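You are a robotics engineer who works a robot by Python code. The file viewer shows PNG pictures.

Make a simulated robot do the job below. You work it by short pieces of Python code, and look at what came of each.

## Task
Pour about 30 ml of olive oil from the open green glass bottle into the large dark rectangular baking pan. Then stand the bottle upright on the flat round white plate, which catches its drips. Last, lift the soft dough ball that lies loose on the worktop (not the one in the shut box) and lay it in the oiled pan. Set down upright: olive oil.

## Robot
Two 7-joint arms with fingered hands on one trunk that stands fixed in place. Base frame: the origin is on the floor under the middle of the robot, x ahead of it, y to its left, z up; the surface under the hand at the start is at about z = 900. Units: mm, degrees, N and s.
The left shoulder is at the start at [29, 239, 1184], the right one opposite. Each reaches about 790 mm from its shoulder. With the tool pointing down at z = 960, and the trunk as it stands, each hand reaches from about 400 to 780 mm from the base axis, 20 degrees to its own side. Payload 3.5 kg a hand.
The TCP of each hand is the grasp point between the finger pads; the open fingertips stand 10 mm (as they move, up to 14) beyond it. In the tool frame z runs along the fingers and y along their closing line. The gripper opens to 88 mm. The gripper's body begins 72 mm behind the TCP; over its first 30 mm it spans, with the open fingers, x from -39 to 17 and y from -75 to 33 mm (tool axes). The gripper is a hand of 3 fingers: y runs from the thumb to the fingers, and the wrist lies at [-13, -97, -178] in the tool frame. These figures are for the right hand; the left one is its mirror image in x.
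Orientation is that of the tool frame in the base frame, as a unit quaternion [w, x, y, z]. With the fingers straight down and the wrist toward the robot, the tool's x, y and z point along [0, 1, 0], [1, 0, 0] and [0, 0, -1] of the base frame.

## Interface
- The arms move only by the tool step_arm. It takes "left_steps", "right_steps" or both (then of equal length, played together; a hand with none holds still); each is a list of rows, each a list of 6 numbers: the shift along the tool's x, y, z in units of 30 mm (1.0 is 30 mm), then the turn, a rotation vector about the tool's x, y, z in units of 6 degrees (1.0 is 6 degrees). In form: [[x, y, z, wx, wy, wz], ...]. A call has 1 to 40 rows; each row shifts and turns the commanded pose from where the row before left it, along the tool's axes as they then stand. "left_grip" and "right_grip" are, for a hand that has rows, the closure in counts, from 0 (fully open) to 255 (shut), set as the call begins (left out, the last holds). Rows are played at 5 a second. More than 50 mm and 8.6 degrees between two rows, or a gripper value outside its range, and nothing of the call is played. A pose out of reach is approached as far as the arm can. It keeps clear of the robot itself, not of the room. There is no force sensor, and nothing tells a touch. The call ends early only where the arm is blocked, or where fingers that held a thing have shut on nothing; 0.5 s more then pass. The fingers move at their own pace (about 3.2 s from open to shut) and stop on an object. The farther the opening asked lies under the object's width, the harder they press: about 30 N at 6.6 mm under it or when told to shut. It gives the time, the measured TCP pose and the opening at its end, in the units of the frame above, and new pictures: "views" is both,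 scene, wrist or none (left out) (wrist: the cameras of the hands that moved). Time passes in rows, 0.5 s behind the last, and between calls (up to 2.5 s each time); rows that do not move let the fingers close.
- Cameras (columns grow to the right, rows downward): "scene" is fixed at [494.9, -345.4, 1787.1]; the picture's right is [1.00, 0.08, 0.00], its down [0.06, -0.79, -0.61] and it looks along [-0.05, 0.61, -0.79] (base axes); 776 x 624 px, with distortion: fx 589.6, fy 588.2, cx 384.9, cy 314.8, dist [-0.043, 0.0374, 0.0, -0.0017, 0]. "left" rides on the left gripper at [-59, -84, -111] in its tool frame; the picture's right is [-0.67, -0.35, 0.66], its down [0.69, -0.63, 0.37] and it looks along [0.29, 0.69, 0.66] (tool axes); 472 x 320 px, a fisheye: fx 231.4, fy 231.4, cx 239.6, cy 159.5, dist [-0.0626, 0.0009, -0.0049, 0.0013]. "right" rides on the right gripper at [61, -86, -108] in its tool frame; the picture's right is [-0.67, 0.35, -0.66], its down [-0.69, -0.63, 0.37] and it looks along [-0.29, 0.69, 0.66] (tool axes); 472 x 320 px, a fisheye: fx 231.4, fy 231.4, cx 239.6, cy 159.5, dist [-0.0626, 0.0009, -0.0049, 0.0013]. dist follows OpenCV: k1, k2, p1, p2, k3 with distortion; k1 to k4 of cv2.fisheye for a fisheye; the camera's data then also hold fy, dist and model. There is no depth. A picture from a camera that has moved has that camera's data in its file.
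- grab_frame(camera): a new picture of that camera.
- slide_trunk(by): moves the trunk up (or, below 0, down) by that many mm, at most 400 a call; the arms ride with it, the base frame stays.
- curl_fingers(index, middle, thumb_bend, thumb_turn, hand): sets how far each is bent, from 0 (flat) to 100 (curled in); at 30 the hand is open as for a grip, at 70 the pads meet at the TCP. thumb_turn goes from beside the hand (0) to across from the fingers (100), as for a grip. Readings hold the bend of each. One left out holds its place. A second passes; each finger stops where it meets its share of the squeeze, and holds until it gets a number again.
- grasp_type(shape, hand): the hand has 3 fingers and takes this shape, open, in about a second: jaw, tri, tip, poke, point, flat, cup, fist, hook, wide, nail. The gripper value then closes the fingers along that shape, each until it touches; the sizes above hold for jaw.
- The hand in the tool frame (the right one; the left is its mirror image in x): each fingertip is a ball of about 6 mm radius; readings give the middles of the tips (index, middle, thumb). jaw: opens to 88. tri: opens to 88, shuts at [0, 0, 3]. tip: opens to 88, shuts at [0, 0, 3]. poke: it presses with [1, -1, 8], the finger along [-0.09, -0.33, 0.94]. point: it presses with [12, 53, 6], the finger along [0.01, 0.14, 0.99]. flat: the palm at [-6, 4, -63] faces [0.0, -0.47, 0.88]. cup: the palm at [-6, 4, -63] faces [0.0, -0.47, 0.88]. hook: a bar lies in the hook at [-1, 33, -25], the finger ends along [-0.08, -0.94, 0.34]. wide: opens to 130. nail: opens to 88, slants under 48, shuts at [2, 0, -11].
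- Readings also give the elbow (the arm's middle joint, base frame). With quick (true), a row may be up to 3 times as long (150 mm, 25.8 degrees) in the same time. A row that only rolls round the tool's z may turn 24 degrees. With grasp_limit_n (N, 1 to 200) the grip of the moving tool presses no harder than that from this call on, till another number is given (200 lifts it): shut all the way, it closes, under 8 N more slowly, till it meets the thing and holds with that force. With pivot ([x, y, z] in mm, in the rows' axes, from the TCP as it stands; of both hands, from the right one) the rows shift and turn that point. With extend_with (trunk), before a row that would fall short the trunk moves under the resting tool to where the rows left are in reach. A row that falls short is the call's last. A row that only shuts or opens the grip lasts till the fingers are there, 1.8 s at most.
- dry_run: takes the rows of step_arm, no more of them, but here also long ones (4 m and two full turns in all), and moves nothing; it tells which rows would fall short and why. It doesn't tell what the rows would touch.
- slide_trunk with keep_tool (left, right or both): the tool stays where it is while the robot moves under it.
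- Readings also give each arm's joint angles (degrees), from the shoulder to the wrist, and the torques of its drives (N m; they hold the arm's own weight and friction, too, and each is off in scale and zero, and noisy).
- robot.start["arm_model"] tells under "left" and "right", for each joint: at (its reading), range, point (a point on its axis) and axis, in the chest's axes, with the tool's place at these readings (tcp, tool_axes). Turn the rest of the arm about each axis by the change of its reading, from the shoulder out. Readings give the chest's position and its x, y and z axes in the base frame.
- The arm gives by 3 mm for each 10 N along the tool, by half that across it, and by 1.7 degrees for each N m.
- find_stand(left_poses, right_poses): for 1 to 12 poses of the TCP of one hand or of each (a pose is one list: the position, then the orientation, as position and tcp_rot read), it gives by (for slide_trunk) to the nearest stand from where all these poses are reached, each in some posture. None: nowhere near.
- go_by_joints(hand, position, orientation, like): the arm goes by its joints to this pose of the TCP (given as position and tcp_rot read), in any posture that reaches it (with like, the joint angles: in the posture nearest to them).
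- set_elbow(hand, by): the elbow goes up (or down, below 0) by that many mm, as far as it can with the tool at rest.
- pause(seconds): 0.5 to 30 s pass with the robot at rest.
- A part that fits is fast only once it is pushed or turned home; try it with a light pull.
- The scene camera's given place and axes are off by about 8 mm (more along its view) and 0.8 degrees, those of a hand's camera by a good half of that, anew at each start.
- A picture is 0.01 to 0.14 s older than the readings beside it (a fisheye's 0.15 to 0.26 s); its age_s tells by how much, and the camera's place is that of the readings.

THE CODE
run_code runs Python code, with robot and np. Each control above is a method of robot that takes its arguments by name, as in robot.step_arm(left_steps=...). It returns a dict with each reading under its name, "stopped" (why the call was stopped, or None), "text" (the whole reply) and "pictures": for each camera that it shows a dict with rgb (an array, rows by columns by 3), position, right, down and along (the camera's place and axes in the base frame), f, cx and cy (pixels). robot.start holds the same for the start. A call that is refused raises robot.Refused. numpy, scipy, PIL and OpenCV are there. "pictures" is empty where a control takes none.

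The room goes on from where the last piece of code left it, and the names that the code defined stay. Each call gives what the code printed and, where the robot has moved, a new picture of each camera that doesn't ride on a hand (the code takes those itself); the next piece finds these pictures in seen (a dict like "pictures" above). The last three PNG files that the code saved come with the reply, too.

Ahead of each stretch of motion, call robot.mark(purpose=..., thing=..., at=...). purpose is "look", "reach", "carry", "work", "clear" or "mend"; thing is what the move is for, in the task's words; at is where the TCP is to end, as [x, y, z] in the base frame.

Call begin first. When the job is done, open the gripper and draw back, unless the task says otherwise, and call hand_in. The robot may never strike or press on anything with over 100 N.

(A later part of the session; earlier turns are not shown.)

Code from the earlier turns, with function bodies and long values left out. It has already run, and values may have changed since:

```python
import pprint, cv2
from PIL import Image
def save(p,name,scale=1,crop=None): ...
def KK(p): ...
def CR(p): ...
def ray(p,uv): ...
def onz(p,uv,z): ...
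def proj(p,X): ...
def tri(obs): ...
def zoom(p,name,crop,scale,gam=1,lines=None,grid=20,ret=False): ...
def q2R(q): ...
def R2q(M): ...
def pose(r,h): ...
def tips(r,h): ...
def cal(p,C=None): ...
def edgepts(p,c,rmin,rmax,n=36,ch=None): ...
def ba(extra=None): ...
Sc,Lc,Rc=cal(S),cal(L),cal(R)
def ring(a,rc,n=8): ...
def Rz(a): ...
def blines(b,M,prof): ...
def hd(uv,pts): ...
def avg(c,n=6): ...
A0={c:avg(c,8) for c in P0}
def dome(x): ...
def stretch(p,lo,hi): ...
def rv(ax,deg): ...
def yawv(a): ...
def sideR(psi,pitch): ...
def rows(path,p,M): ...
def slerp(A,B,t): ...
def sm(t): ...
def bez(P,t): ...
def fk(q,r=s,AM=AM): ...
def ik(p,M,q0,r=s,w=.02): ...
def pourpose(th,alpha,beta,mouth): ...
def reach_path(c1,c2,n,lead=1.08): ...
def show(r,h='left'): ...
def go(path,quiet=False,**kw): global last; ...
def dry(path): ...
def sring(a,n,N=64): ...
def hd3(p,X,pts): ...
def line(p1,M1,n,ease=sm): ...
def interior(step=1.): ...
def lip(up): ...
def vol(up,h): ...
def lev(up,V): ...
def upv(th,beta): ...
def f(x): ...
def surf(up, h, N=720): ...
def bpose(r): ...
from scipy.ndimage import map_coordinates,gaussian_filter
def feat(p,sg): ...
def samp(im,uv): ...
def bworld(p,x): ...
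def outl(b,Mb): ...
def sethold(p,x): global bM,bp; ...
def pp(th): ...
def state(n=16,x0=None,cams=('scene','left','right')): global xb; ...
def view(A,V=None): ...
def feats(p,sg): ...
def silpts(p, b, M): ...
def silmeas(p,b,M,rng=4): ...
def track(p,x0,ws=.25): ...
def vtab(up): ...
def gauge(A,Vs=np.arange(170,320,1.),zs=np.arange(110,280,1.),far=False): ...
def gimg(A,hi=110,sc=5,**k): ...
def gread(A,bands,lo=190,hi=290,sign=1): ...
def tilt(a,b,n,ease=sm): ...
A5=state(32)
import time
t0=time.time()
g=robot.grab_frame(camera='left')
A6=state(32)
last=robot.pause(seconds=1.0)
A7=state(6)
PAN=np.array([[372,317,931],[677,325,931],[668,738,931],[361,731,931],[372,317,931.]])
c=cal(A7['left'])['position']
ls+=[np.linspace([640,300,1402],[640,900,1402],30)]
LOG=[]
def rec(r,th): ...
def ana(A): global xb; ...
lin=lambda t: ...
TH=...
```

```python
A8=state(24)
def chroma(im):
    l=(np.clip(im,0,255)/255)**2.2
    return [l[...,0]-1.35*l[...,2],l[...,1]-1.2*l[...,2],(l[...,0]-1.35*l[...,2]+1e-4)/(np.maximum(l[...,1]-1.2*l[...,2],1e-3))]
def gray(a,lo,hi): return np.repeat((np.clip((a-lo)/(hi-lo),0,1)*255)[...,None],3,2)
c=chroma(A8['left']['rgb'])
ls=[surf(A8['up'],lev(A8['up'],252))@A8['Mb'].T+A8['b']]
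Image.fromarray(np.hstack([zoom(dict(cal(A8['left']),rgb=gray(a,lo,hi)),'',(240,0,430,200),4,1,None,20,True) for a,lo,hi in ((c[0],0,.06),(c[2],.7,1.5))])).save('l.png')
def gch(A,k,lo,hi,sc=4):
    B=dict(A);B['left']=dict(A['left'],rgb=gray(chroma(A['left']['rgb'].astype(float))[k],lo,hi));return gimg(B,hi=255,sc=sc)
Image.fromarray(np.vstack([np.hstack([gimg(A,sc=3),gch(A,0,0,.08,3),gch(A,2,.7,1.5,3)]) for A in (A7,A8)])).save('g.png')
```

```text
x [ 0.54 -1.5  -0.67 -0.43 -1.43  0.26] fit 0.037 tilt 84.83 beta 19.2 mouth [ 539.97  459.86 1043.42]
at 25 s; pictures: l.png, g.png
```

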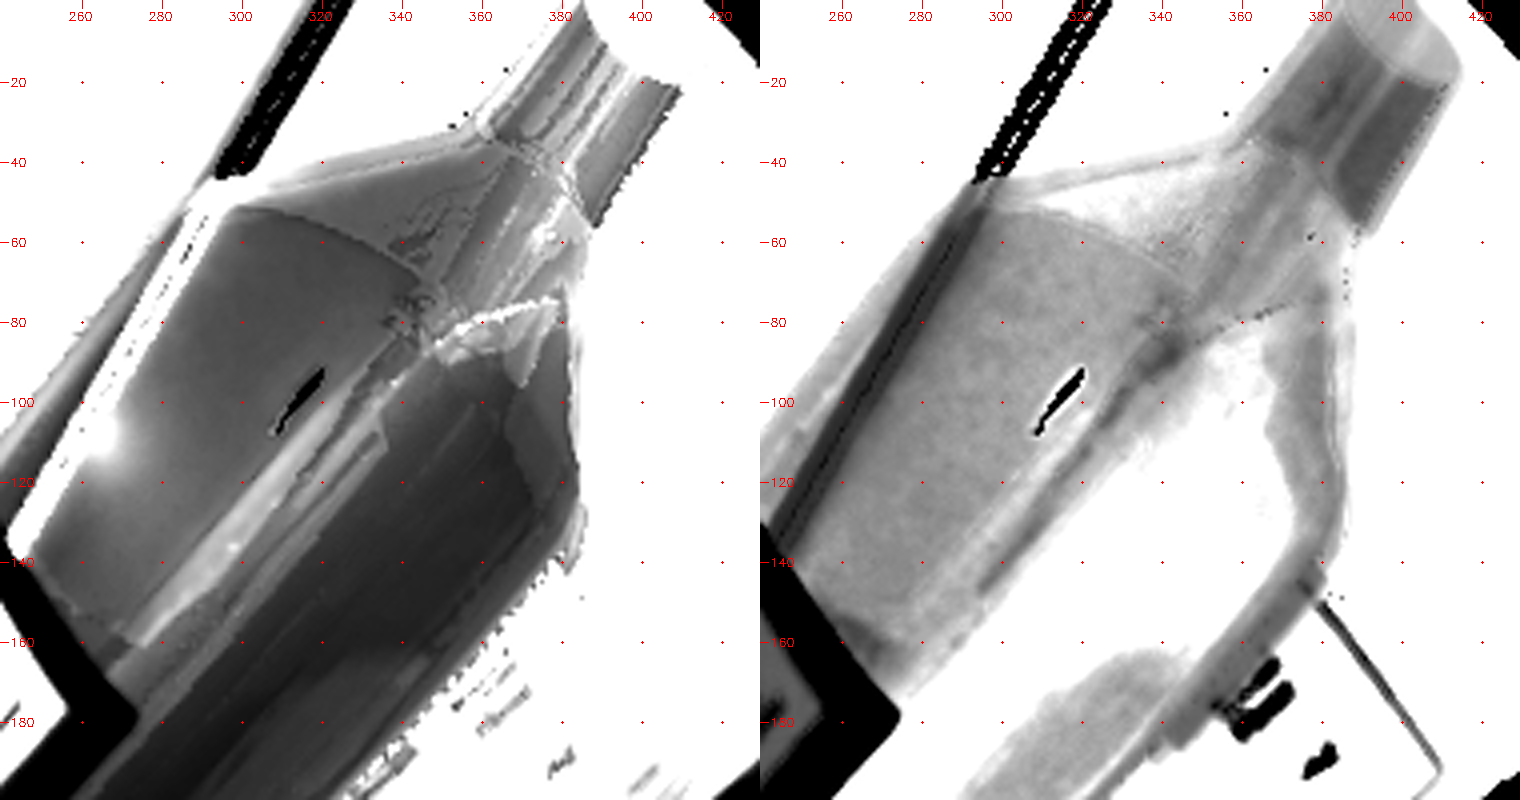

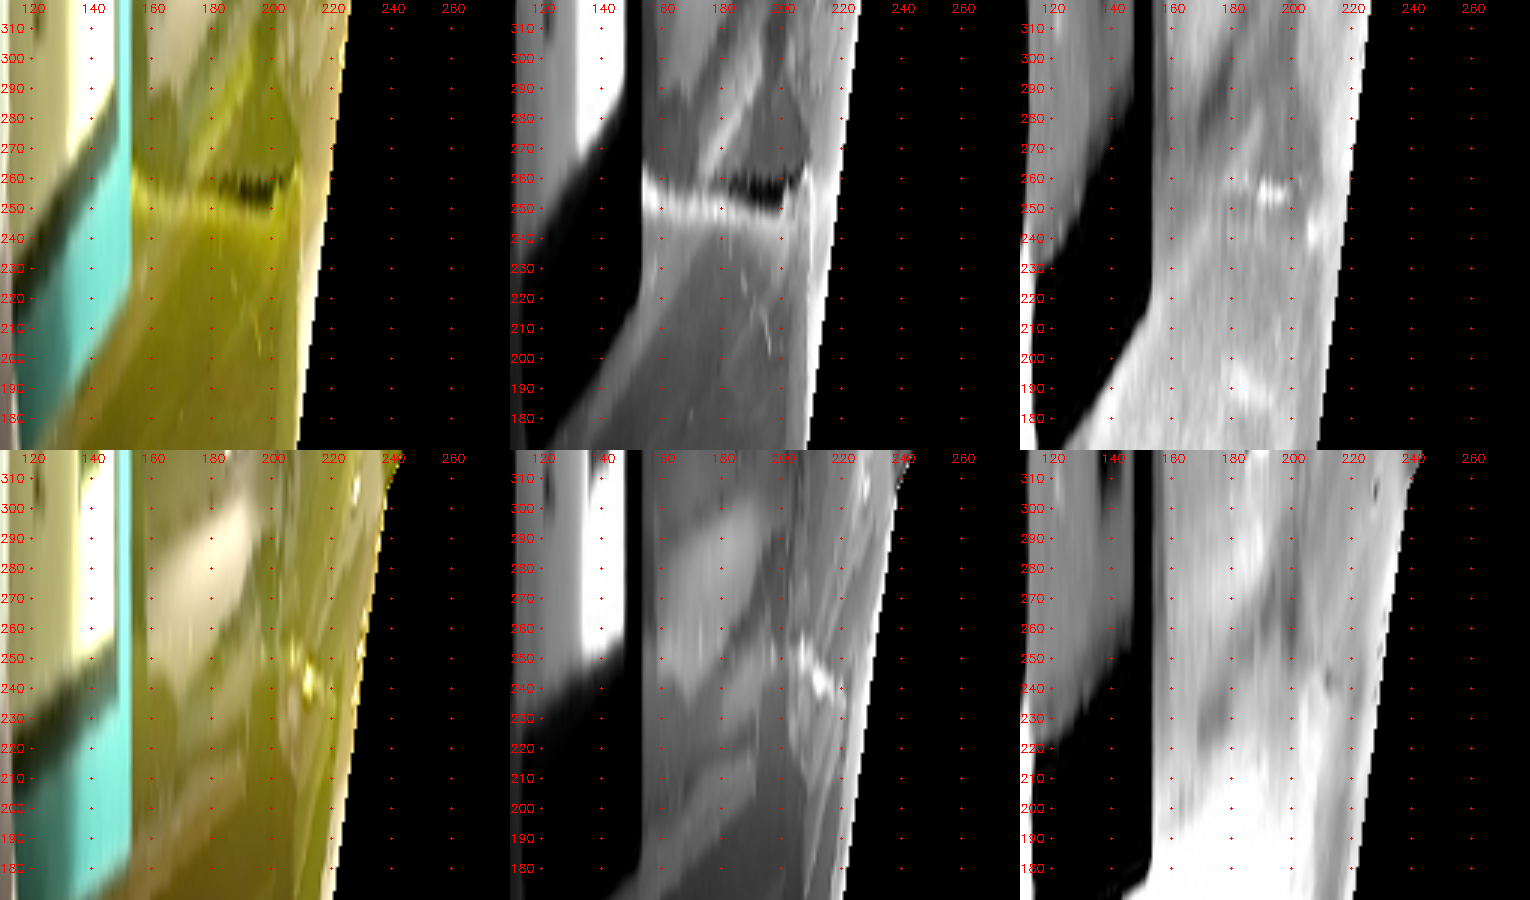

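```python
SREF=A0['scene']['rgb']
def diag(As,name='d.png'):
    cols=[]
    for A in As:
        a=zoom(stretch(A['left'],0,190),'',(335,0,455,105),4,.8,None,20,True)
        cv2.putText(a,'t %.1f tilt %.2f'%(A.get('t') or 0,A.get('tilt',0)),(200,400),0,.7,(0,0,255),2)
        b=zoom(stretch(A['scene'],0,130),'',(390,195,510,315),4,.9,None,20,True)
        cols.append(np.vstack([a,b]))
    Image.fromarray(np.hstack(cols)).save(name)
def stepto(th,n):
    global TH
    A=rec(go(tilt(TH,th,n),quiet=True,views='both'),th);TH=th;return A
def snap():
    A={'th':TH}
    for c in ('left','scene'): A[c]=dict(robot.grab_frame(camera=c)['pictures'][c],cam=c)
    LOG.append(A);return A
n0=len(LOG)
stepto(85.6,8);snap();snap()
for A in LOG[n0:]: ana(A)
diag(LOG[n0:])
Image.fromarray(np.hstack([gimg(A,sc=3) for A in LOG[n0:]])).save('g.png')
```

```text
26.7 cmd 85.6 x [ 0.43 -1.75 -0.02  0.82 -0.33 -0.05] fit 0.037 tilt 88.11 tipx [-4.6  9.2 -0.8]
None cmd 85.6 x [ 0.34 -1.98  0.25  0.47 -0.94 -0.12] fit 0.038 tilt 87.56 tipx 
None cmd 85.6 x [ 0.56 -1.68  0.26 -0.26 -1.51  0.18] fit 0.038 tilt 86.67 tipx
at 27 s; pictures: scene, d.png, g.png
```

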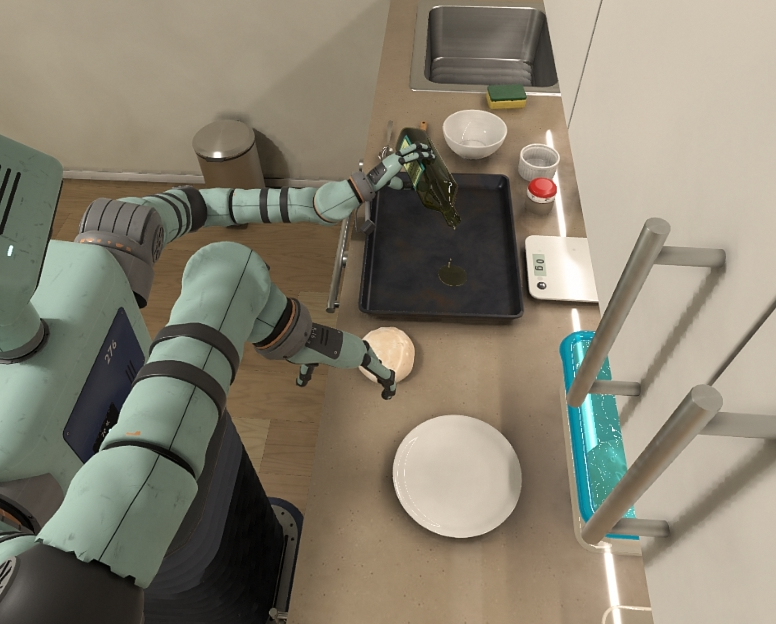

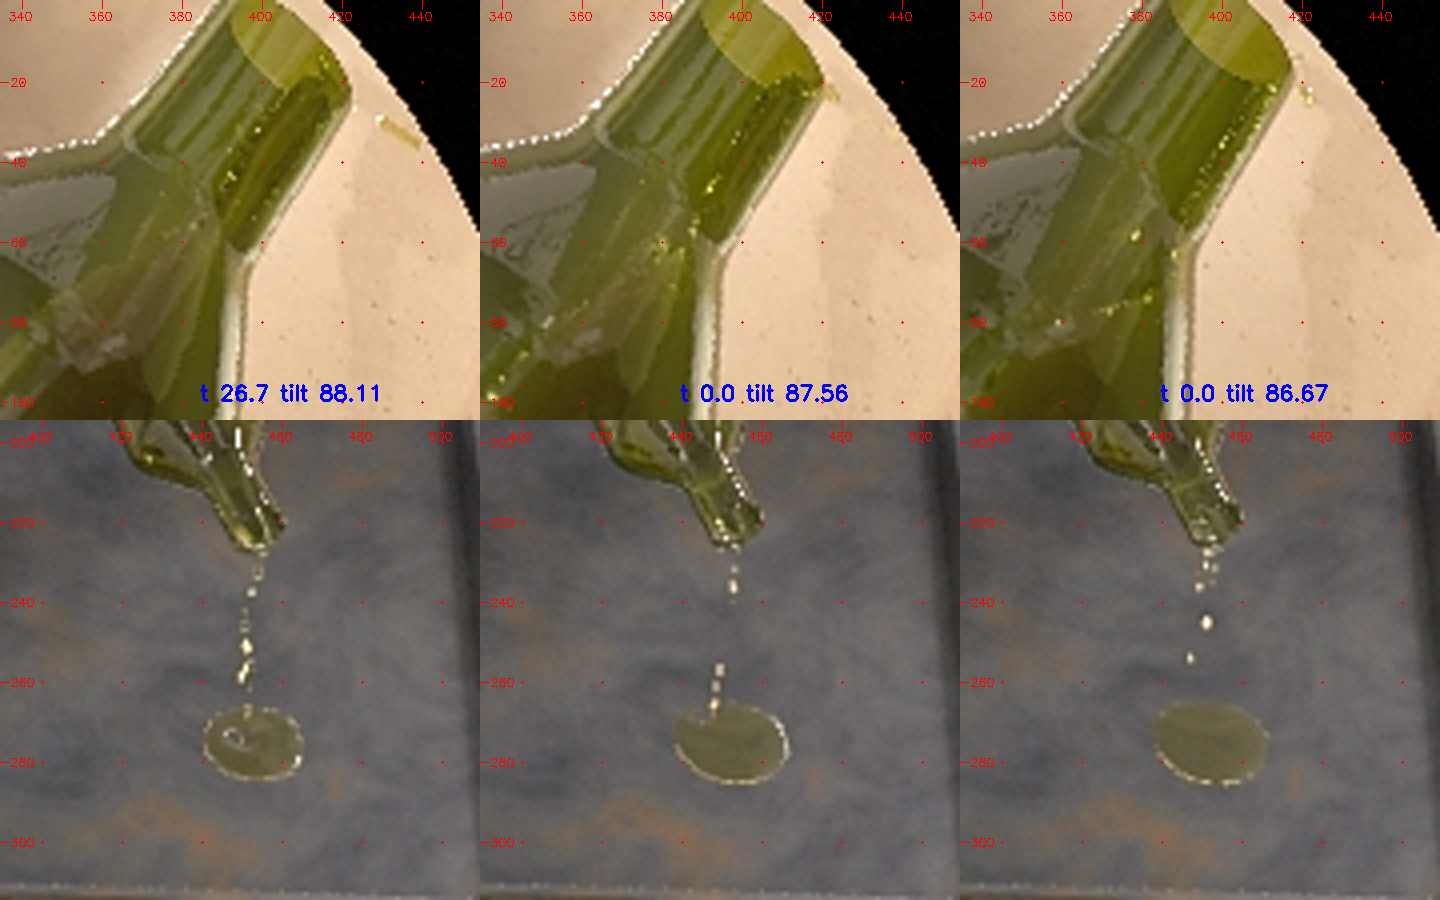

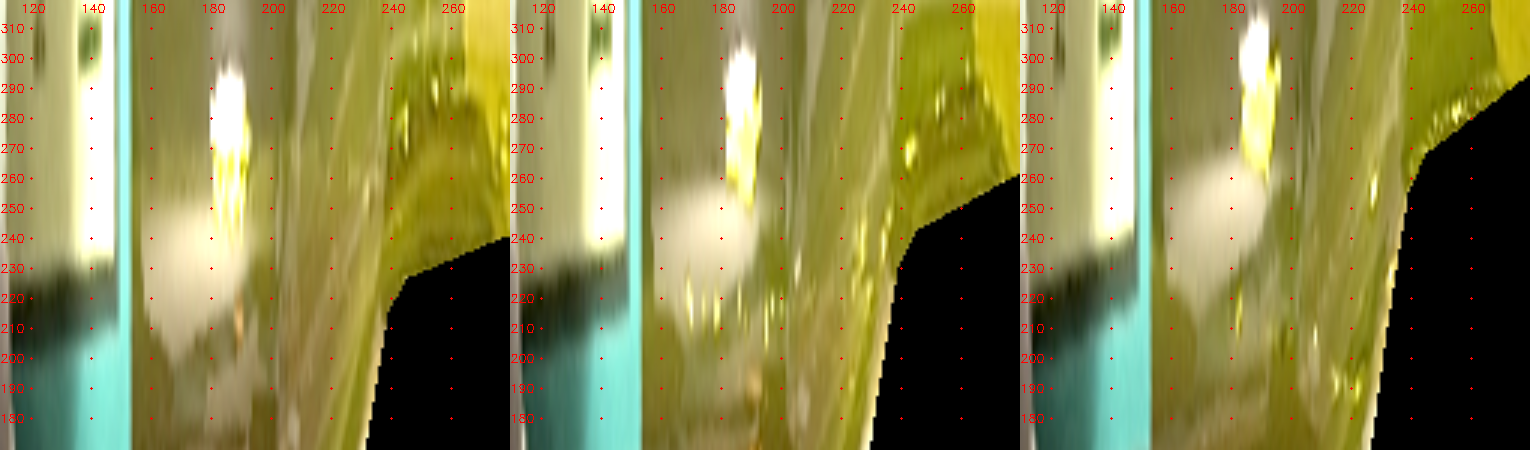

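```python
PM=np.zeros((624,776),np.uint8);cv2.fillPoly(PM,[np.array([(375,232),(505,232),(512,310),(370,306)])],1)
vv_,uu_=np.mgrid[225:315,360:520];Q=onz(Sc,np.c_[uu_.ravel(),vv_.ravel()],904).reshape(90,160,3)
PXA=np.zeros((624,776));PXA[225:315,360:520]=np.abs(np.cross(np.gradient(Q,axis=0),np.gradient(Q,axis=1))[...,2])
from scipy.ndimage import label,binary_fill_holes,binary_opening
def yel(im): im=im.astype(float);return gaussian_filter(im[...,1]-im[...,2],.7)
Y0=yel(SREF)
def puddle(p,thr=6):
    m=binary_opening(binary_fill_holes((yel(p['rgb'])-Y0>thr)&(PM>0)),iterations=2);l,n=label(m)
    if n==0: return 0
    return max(PXA[l==i].sum() for i in range(1,n+1))
n0=len(LOG)
for i in range(4): snap()
for A in LOG[n0-3:n0]: print(puddle(A['scene']))
for A in LOG[n0:]: ana(A);print(puddle(A['scene']))
print((yel(LOG[-1]['scene']['rgb'])-Y0)[275,432:474].round())
diag(LOG[n0:])
Image.fromarray(np.hstack([gimg(A,sc=3) for A in LOG[n0+1:]])).save('g.png')
```

```text
1498.7101525987682
1811.1638675196157
1931.1738648717073
None cmd 85.6 x [ 0.53 -1.74  0.34 -0.28 -1.27  0.21] fit 0.038 tilt 86.74 tipx 
1958.8107105406666
None cmd 85.6 x [ 0.57 -1.67  0.32 -0.28 -1.27  0.25] fit 0.039 tilt 86.75 tipx 
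1997.0098863899261
None cmd 85.6 x [ 0.57 -1.67  0.32 -0.29 -1.27  0.24] fit 0.039 tilt 86.74 tipx 
1985.8678965580132
None cmd 85.6 x [ 0.58 -1.65  0.31 -0.28 -1.27  0.26] fit 0.04 tilt 86.74 tipx 
1986.3025591162072
[ -0.   0.   0.   1.   2.   4.   8.  11.  13.  13.  13.  13.  13.  13.  14.  14.  15.  14.  14.  13.  13.  13.  13.  13.  12.   8.   3.  -4.  -8.  -9.  -7.
  -6.  -5.  -6.  -8. -10. -12. -13. -15. -15. -16. -16.]
at 29 s; pictures: d.png, g.png
```

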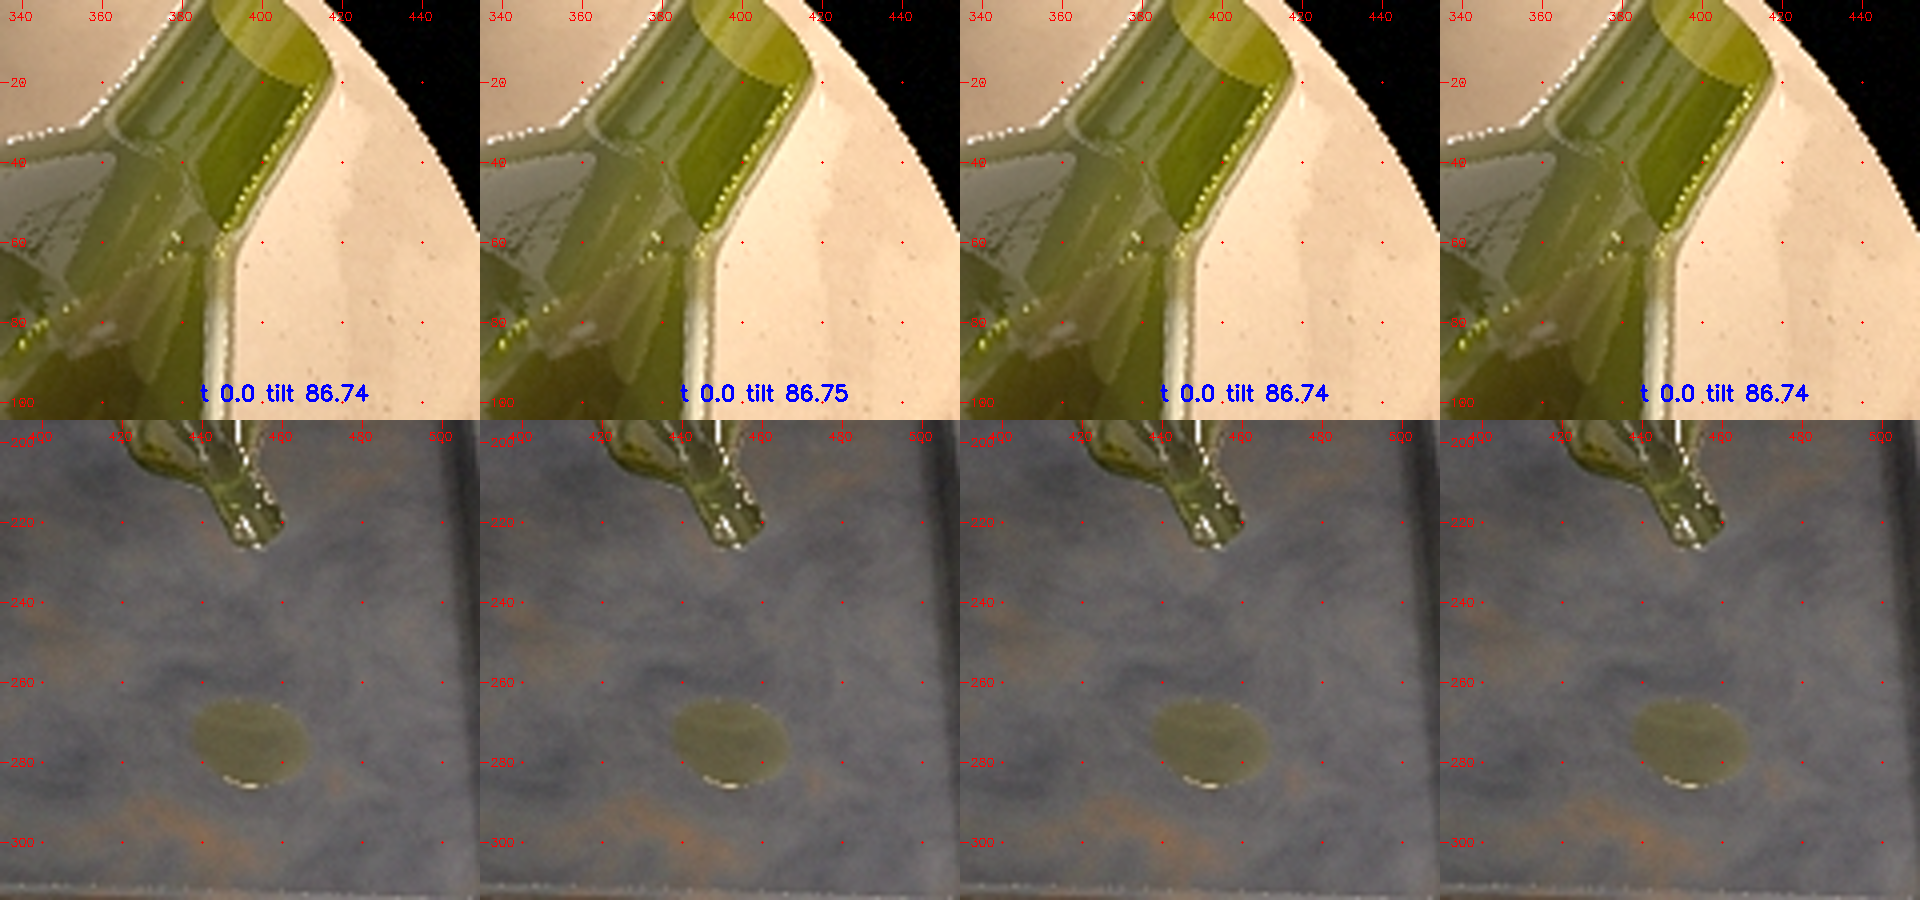

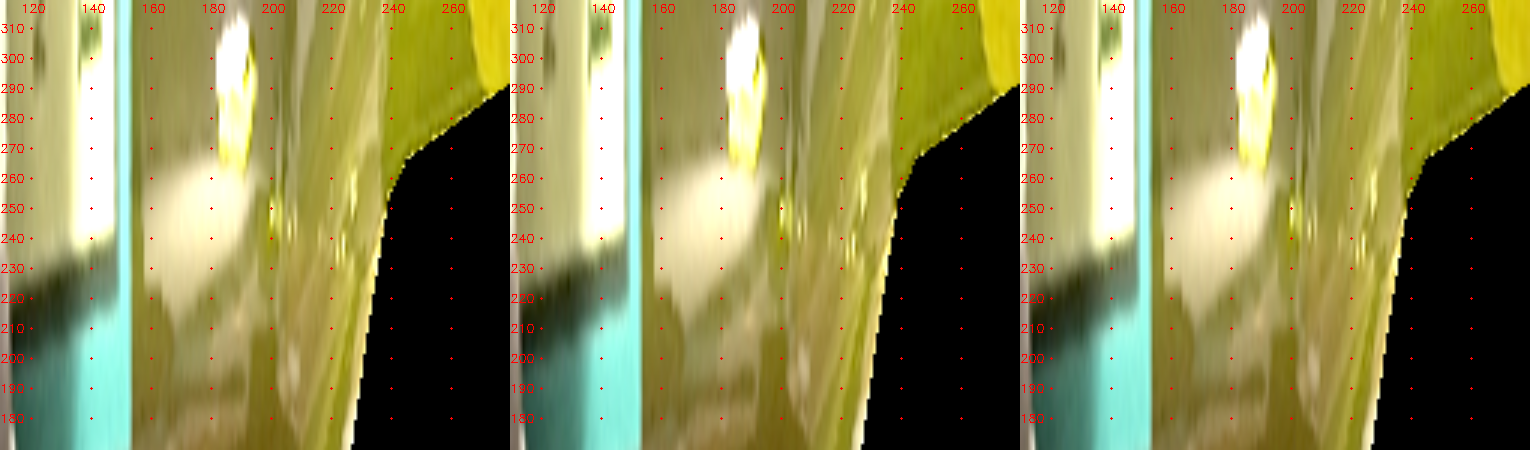

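```python
Y0=yel(A6['scene']['rgb']);print(puddle(LOG[-1]['scene']))
A9=state(12,cams=('scene','left'))
n0=len(LOG)
for th in (86.1,86.5):
    A=stepto(th,5);A['area']=puddle(A['scene'])
    if A['area']>11000: stepto(TH-1.5,4);break
snap();snap()
for A in LOG[n0:]: ana(A);print(puddle(A['scene']))
diag(LOG[n0:][-4:])
Image.fromarray(np.hstack([gimg(A,sc=3) for A in LOG[n0:][-3:]])).save('g.png')
```

```text
2830.071772097663
x [ 0.58 -1.66  0.31 -0.28 -1.27  0.25] fit 0.038 tilt 86.74 beta 18.9 mouth [ 541.11  458.94 1034.8 ]
29.9 cmd 86.1 x [ 0.51 -1.78  0.37 -0.24 -1.19  0.17] fit 0.037 tilt 87.18 tipx [-4.6  9.2 -1.1]
2883.760066102098
31.1 cmd 86.5 x [ 0.52 -1.79  0.37 -0.24 -1.17  0.16] fit 0.038 tilt 87.64 tipx [-4.6  9.2 -1.1]
2879.5816770737056
None cmd 86.5 x [ 0.53 -1.78  0.36 -0.23 -1.13  0.15] fit 0.037 tilt 87.66 tipx 
2853.6898593625574
None cmd 86.5 x [ 0.53 -1.78  0.36 -0.24 -1.13  0.17] fit 0.038 tilt 87.62 tipx 
2852.8193267955126
at 32 s; pictures: scene, d.png, g.png
```

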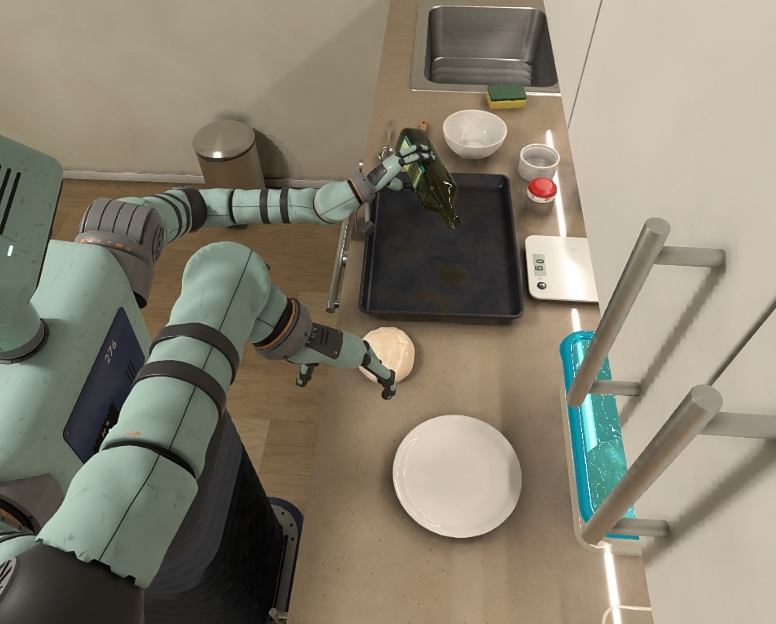

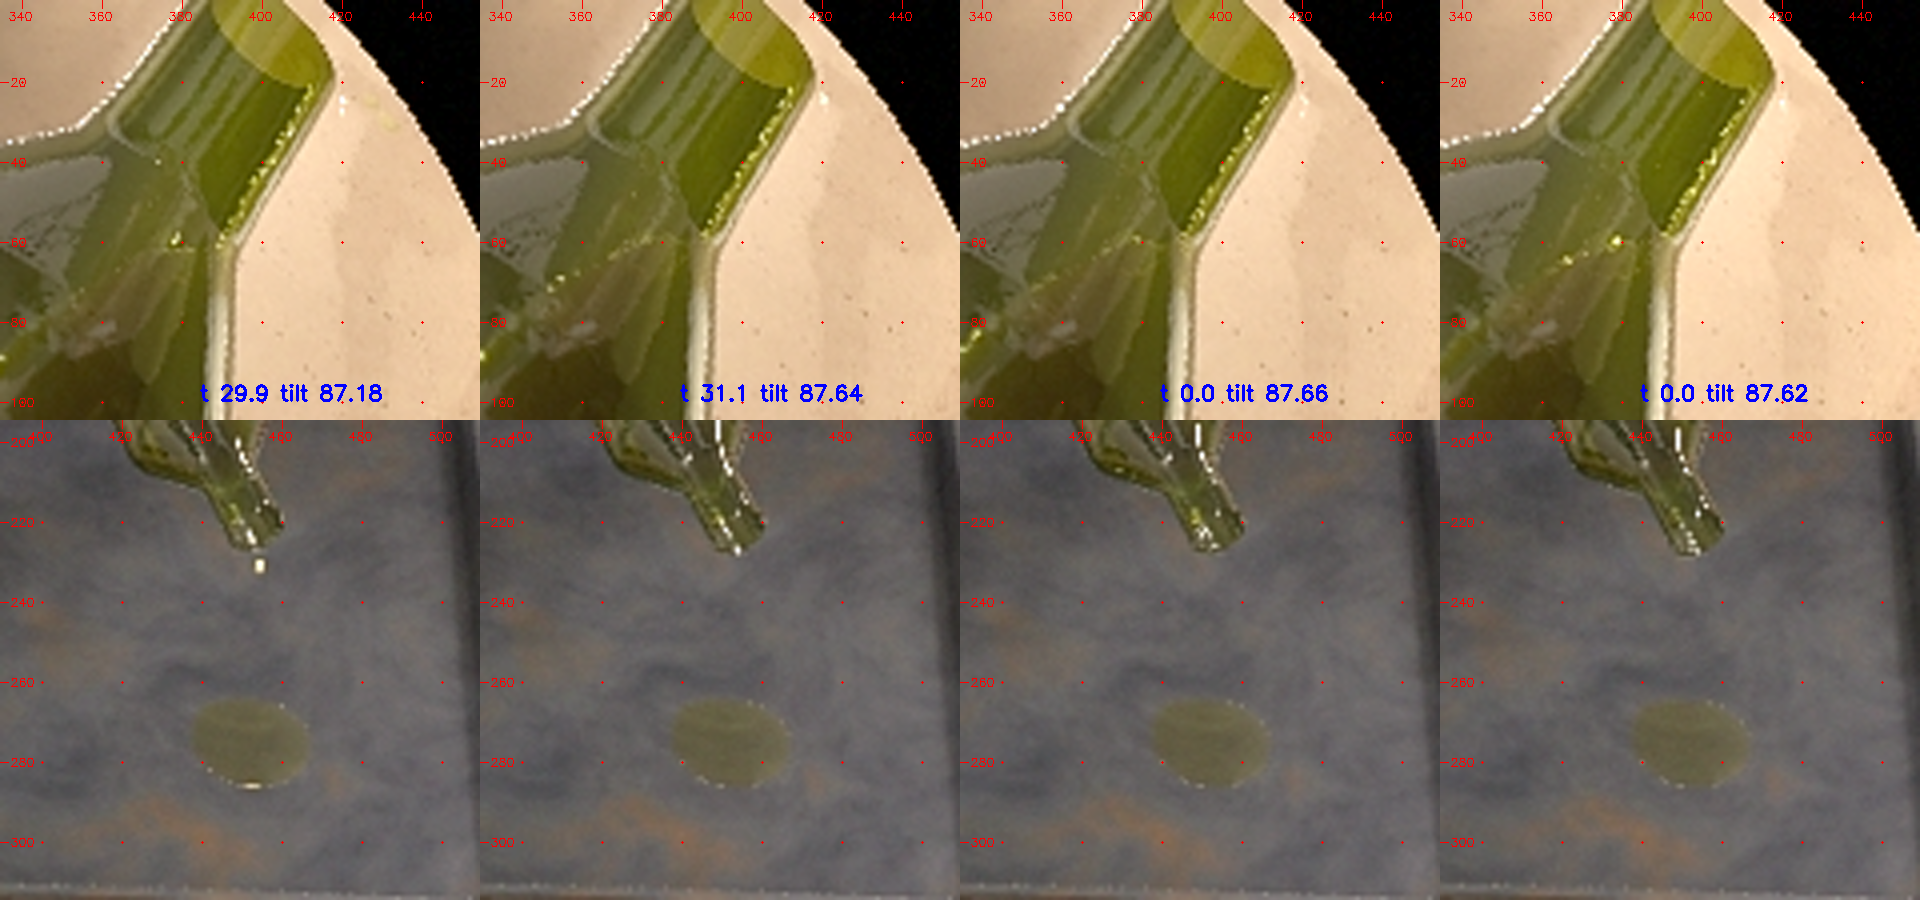

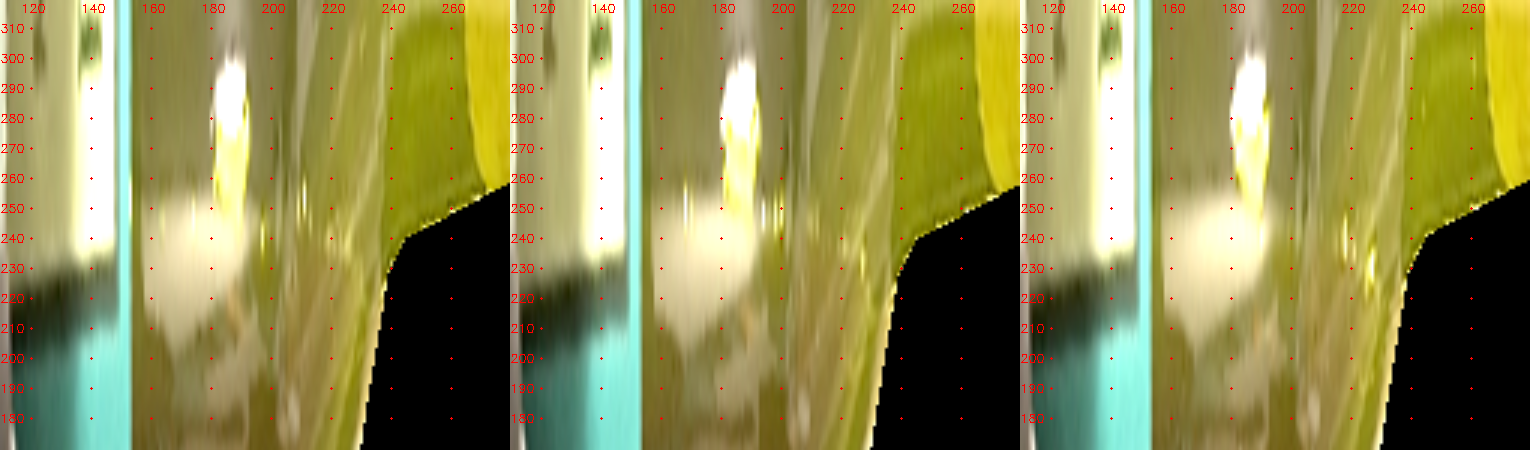

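```python
n0=len(LOG);area=2860.;rate=0;tp=None
for i in range(14):
    d=.5 if (rate<200 and i<2) else .3 if rate<600 else -.3 if rate>2200 else 0
    if TH+d>89.2: d=0
    A=stepto(TH+d,4);a=puddle(A['scene']);rate=(a-area)/((A['t']-tp) if tp else 1);area=a;tp=A['t'];A['area']=a
    print(A['t'],round(TH,2),round(a),round(rate))
    if area+rate*1.0>10000: break
if rate>500: stepto(TH-1.2,5)
snap();snap()
for A in LOG[n0:]: ana(A);print(round(puddle(A['scene'])))
sel=LOG[n0:][-5:]
diag([sel[0],sel[1],sel[2],sel[-1]])
Image.fromarray(np.vstack([np.hstack([gimg(A,sc=3) for A in k]) for k in (LOG[-6:-3],LOG[-3:])])).save('g.png')
```

```text
33.1 87.0 2859 -1
34.4 87.5 2863 2
35.4 87.8 2826 -37
36.5 88.1 3367 492
37.5 88.4 4330 963
38.6 88.4 4725 359
39.6 88.7 5035 311
40.6 89.0 5979 944
41.6 89.0 7670 1690
42.7 89.0 9353 1531
33.1 cmd 87.0 x [ 0.54 -1.76  0.37 -0.25 -1.06  0.19] fit 0.039 tilt 88.42 tipx [-4.6  9.2 -1.1]
2859
34.4 cmd 87.5 x [ 0.62 -1.63  0.32 -0.22 -0.87  0.28] fit 0.038 tilt 89.0 tipx [-4.6  9.2 -1.1]
2863
35.4 cmd 87.8 x [ 0.46 -1.56 -0.33  0.66 -0.44  0.05] fit 0.039 tilt 89.96 tipx [-4.6  9.2 -0.2]
2826
36.5 cmd 88.1 x [ 0.44 -1.77 -0.01  0.52 -0.15 -0.03] fit 0.039 tilt 90.26 tipx [-4.6  9.4 -1.4]
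3367
37.5 cmd 88.39999999999999 x [ 0.59 -1.71  0.59 -0.58 -0.74  0.26] fit 0.039 tilt 89.47 tipx [-4.6  8.8 -1.4]
4330
38.6 cmd 88.39999999999999 x [ 0.59 -1.72  0.56 -0.56 -0.73  0.24] fit 0.04 tilt 89.49 tipx [-4.6  8.5 -1.4]
4725
39.6 cmd 88.69999999999999 x [ 0.54 -1.55  0.09  0.08 -0.41  0.13] fit 0.039 tilt 90.69 tipx [-4.6  8.5 -0.2]
5035
40.6 cmd 88.99999999999999 x [ 0.39 -1.79  0.11  0.18 -0.18 -0.05] fit 0.04 tilt 90.87 tipx [-4.6  8.5 -0.2]
5979
41.6 cmd 88.99999999999999 x [ 0.4  -1.76  0.09  0.17 -0.15 -0.02] fit 0.041 tilt 90.87 tipx [-4.6  8.5 -0.2]
7670
42.7 cmd 88.99999999999999 x [ 0.41 -1.75  0.09  0.17 -0.19 -0.03] fit 0.039 tilt 90.85 tipx [-4.6  8.5 -0.2]
9353
44.1 cmd 87.79999999999998 x [ 0.51 -1.57 -0.01  0.15 -0.38  0.06] fit 0.039 tilt 90.08 tipx [-4.6  8.5 -0.4]
11300
None cmd 87.79999999999998 x [ 0.51 -1.56  0.03  0.13 -0.46  0.08] fit 0.039 tilt 90.03 tipx 
11679
None cmd 87.79999999999998 x [ 0.58 -1.47  0.24 -0.44 -0.54  0.18] fit 0.04 tilt 89.46 tipx 
11935
at 45 s; pictures: scene, d.png, g.png
```

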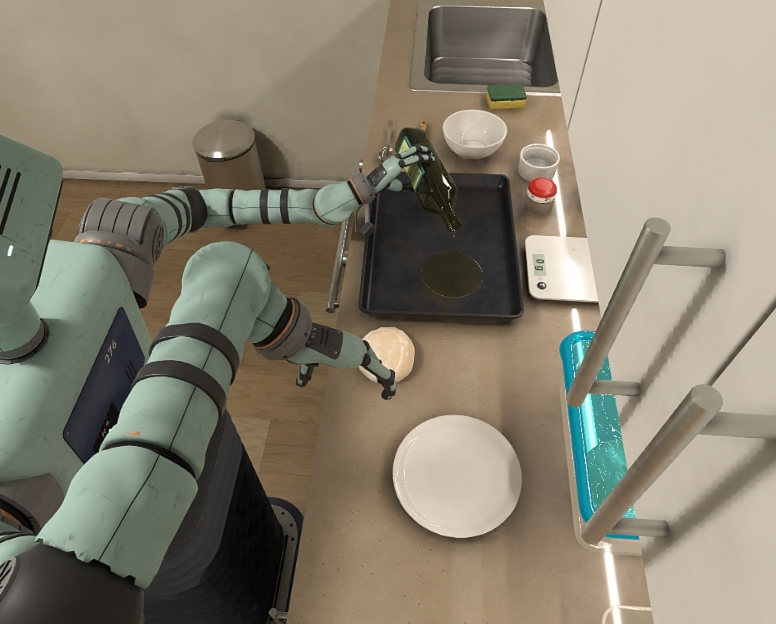

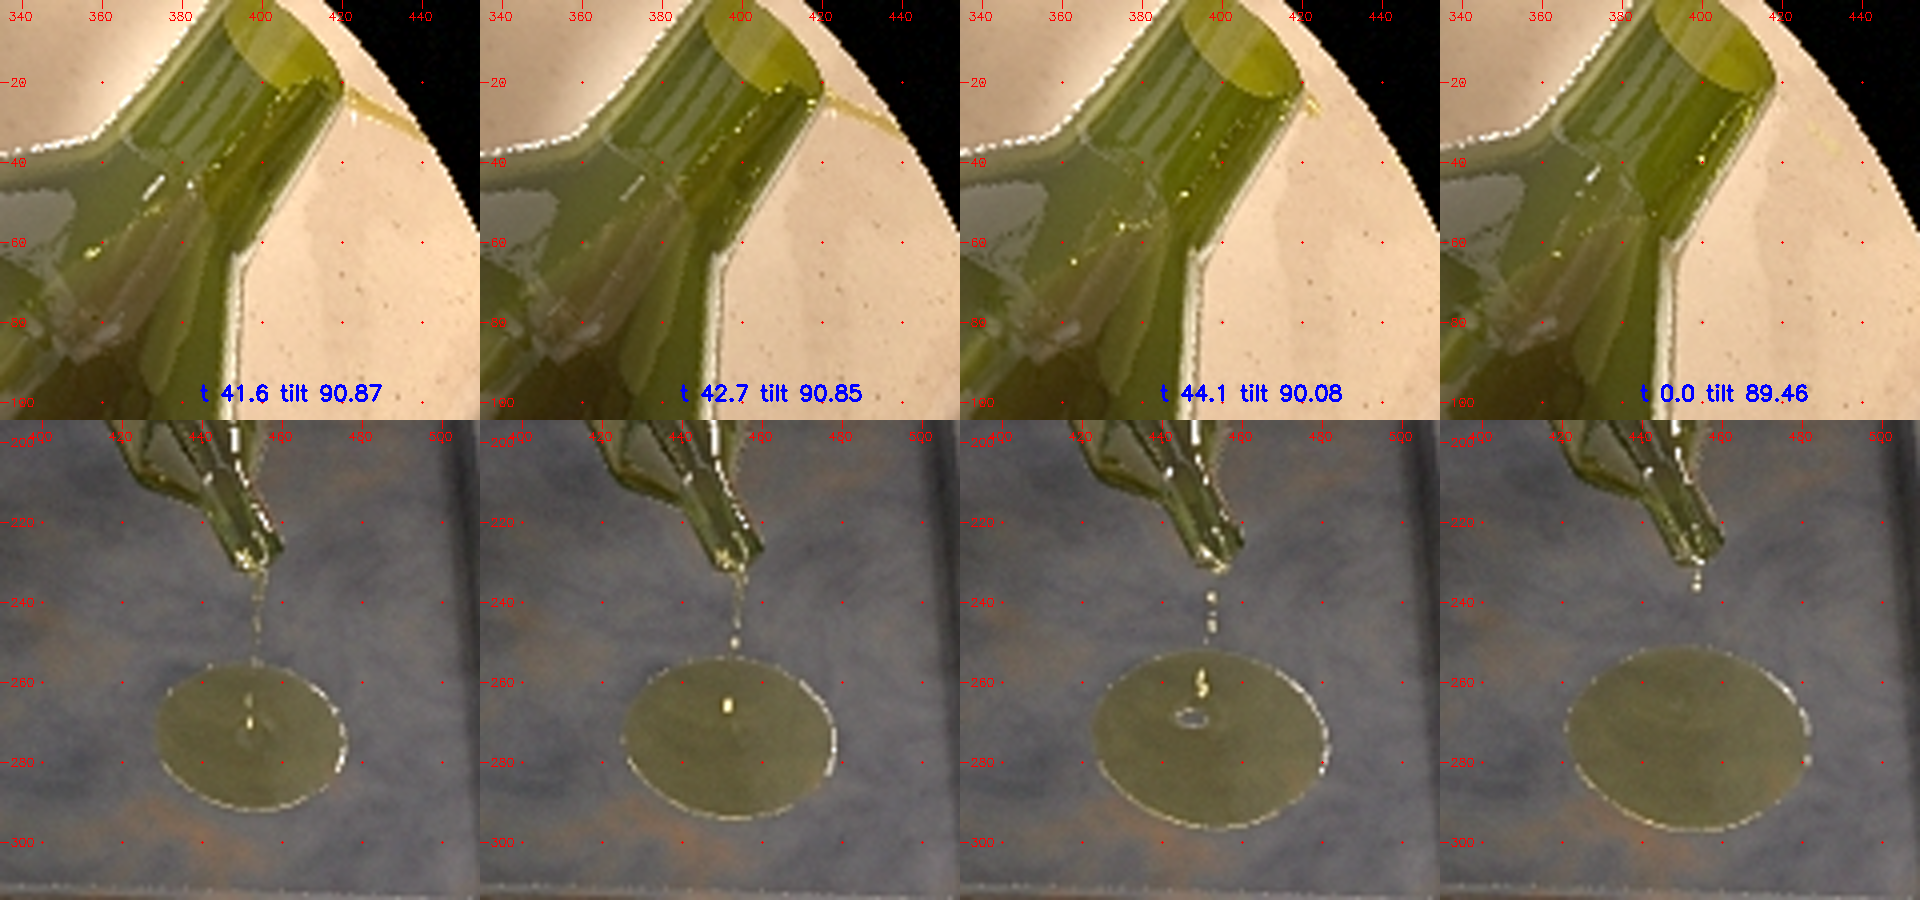

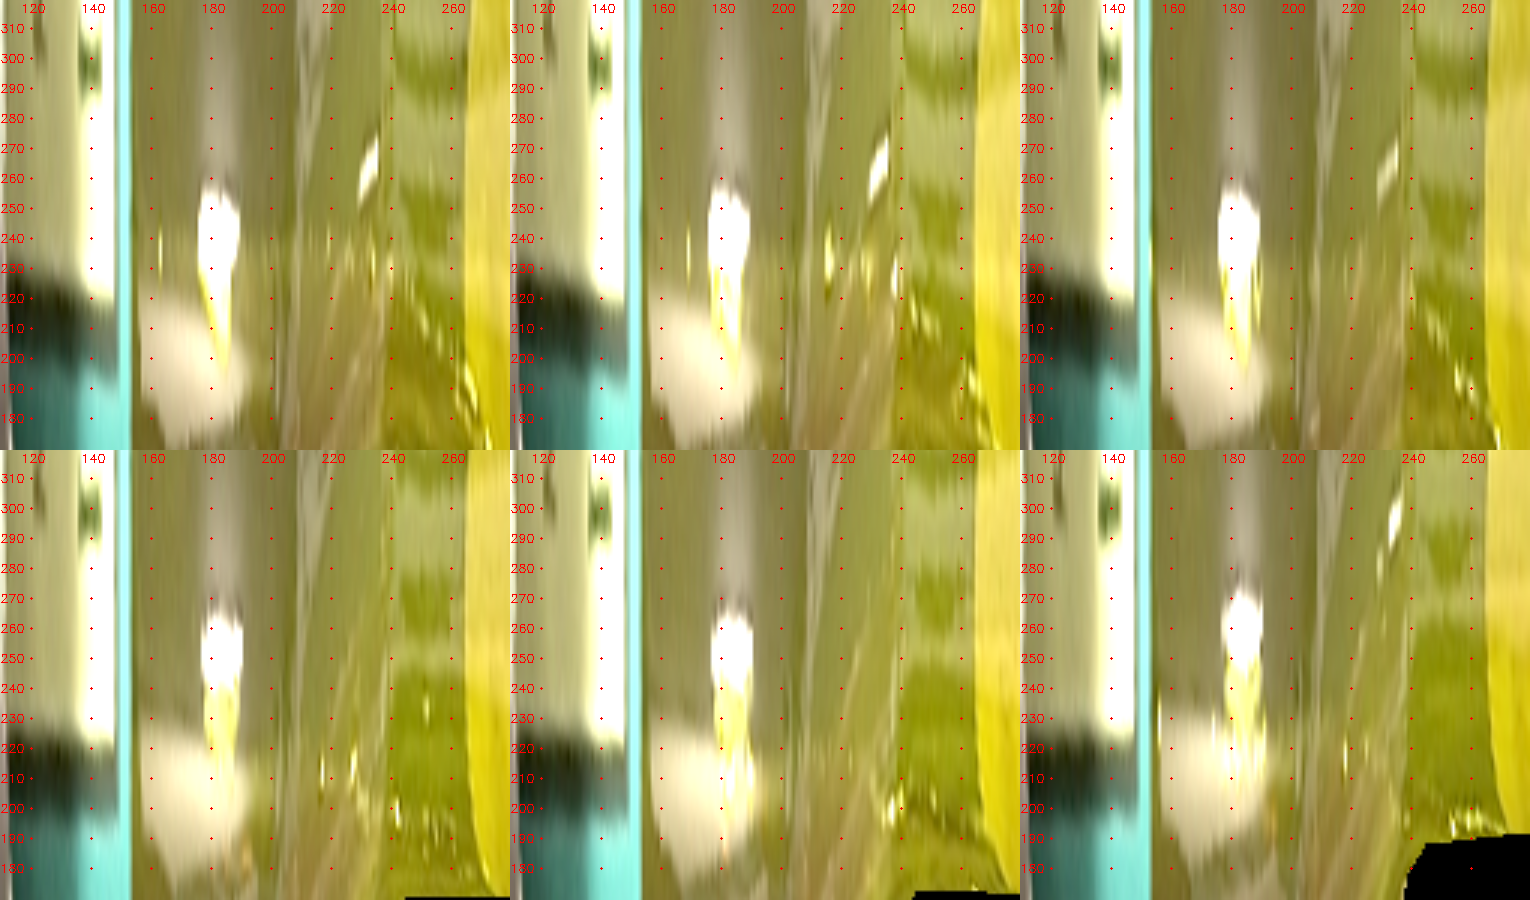

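```python
n1=len(LOG)
for i in range(6):
    A=snap();a=puddle(A['scene']);print(round(a))
    if a>13800: stepto(TH-2.5,6);break
for A in LOG[n1:]: ana(A)
def stackg(As,f=np.max):
    ims=np.array([gauge(A)[0] for A in As]);im=f(ims,axis=0);Vs=np.arange(170,320,1.);sc=5
    o=np.ascontiguousarray(cv2.resize((np.clip(im[::-1,35:135]/130,0,1)**.9*255).astype(np.uint8),None,fx=sc,fy=3))
    for v in range(180,320,10):
        y=int((Vs[-1]-v+.5)*3);cv2.putText(o,str(v),(0,y+4),0,.4,(255,0,0),1)
        for z in range(160,250,20): cv2.circle(o,(int((z-145+.5)*sc),y),1,(255,0,0),-1)
    return o
grp0=LOG[1:7];grp1=LOG[n0-4:n0+2];grp2=LOG[n1:]
Image.fromarray(np.vstack([np.hstack([stackg(g,f) for g in (grp0,grp1,grp2)]) for f in (np.max,np.mean)])).save('g.png')
diag([LOG[n1],LOG[-1]])
```

```text
12776
12766
12755
12782
12792
12781
None cmd 87.79999999999998 x [ 0.55 -1.51  0.27 -0.44 -0.54  0.16] fit 0.04 tilt 89.46 tipx 
None cmd 87.79999999999998 x [ 0.55 -1.5   0.27 -0.45 -0.54  0.16] fit 0.041 tilt 89.46 tipx 
None cmd 87.79999999999998 x [ 0.56 -1.5   0.26 -0.45 -0.54  0.16] fit 0.039 tilt 89.46 tipx 
None cmd 87.79999999999998 x [ 0.56 -1.5   0.26 -0.45 -0.54  0.16] fit 0.04 tilt 89.46 tipx 
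None cmd 87.79999999999998 x [ 0.56 -1.5   0.27 -0.45 -0.54  0.16] fit 0.04 tilt 89.46 tipx 
None cmd 87.79999999999998 x [ 0.55 -1.51  0.27 -0.45 -0.54  0.15] fit 0.041 tilt 89.46 tipx
at 46 s; pictures: g.png, d.png
```

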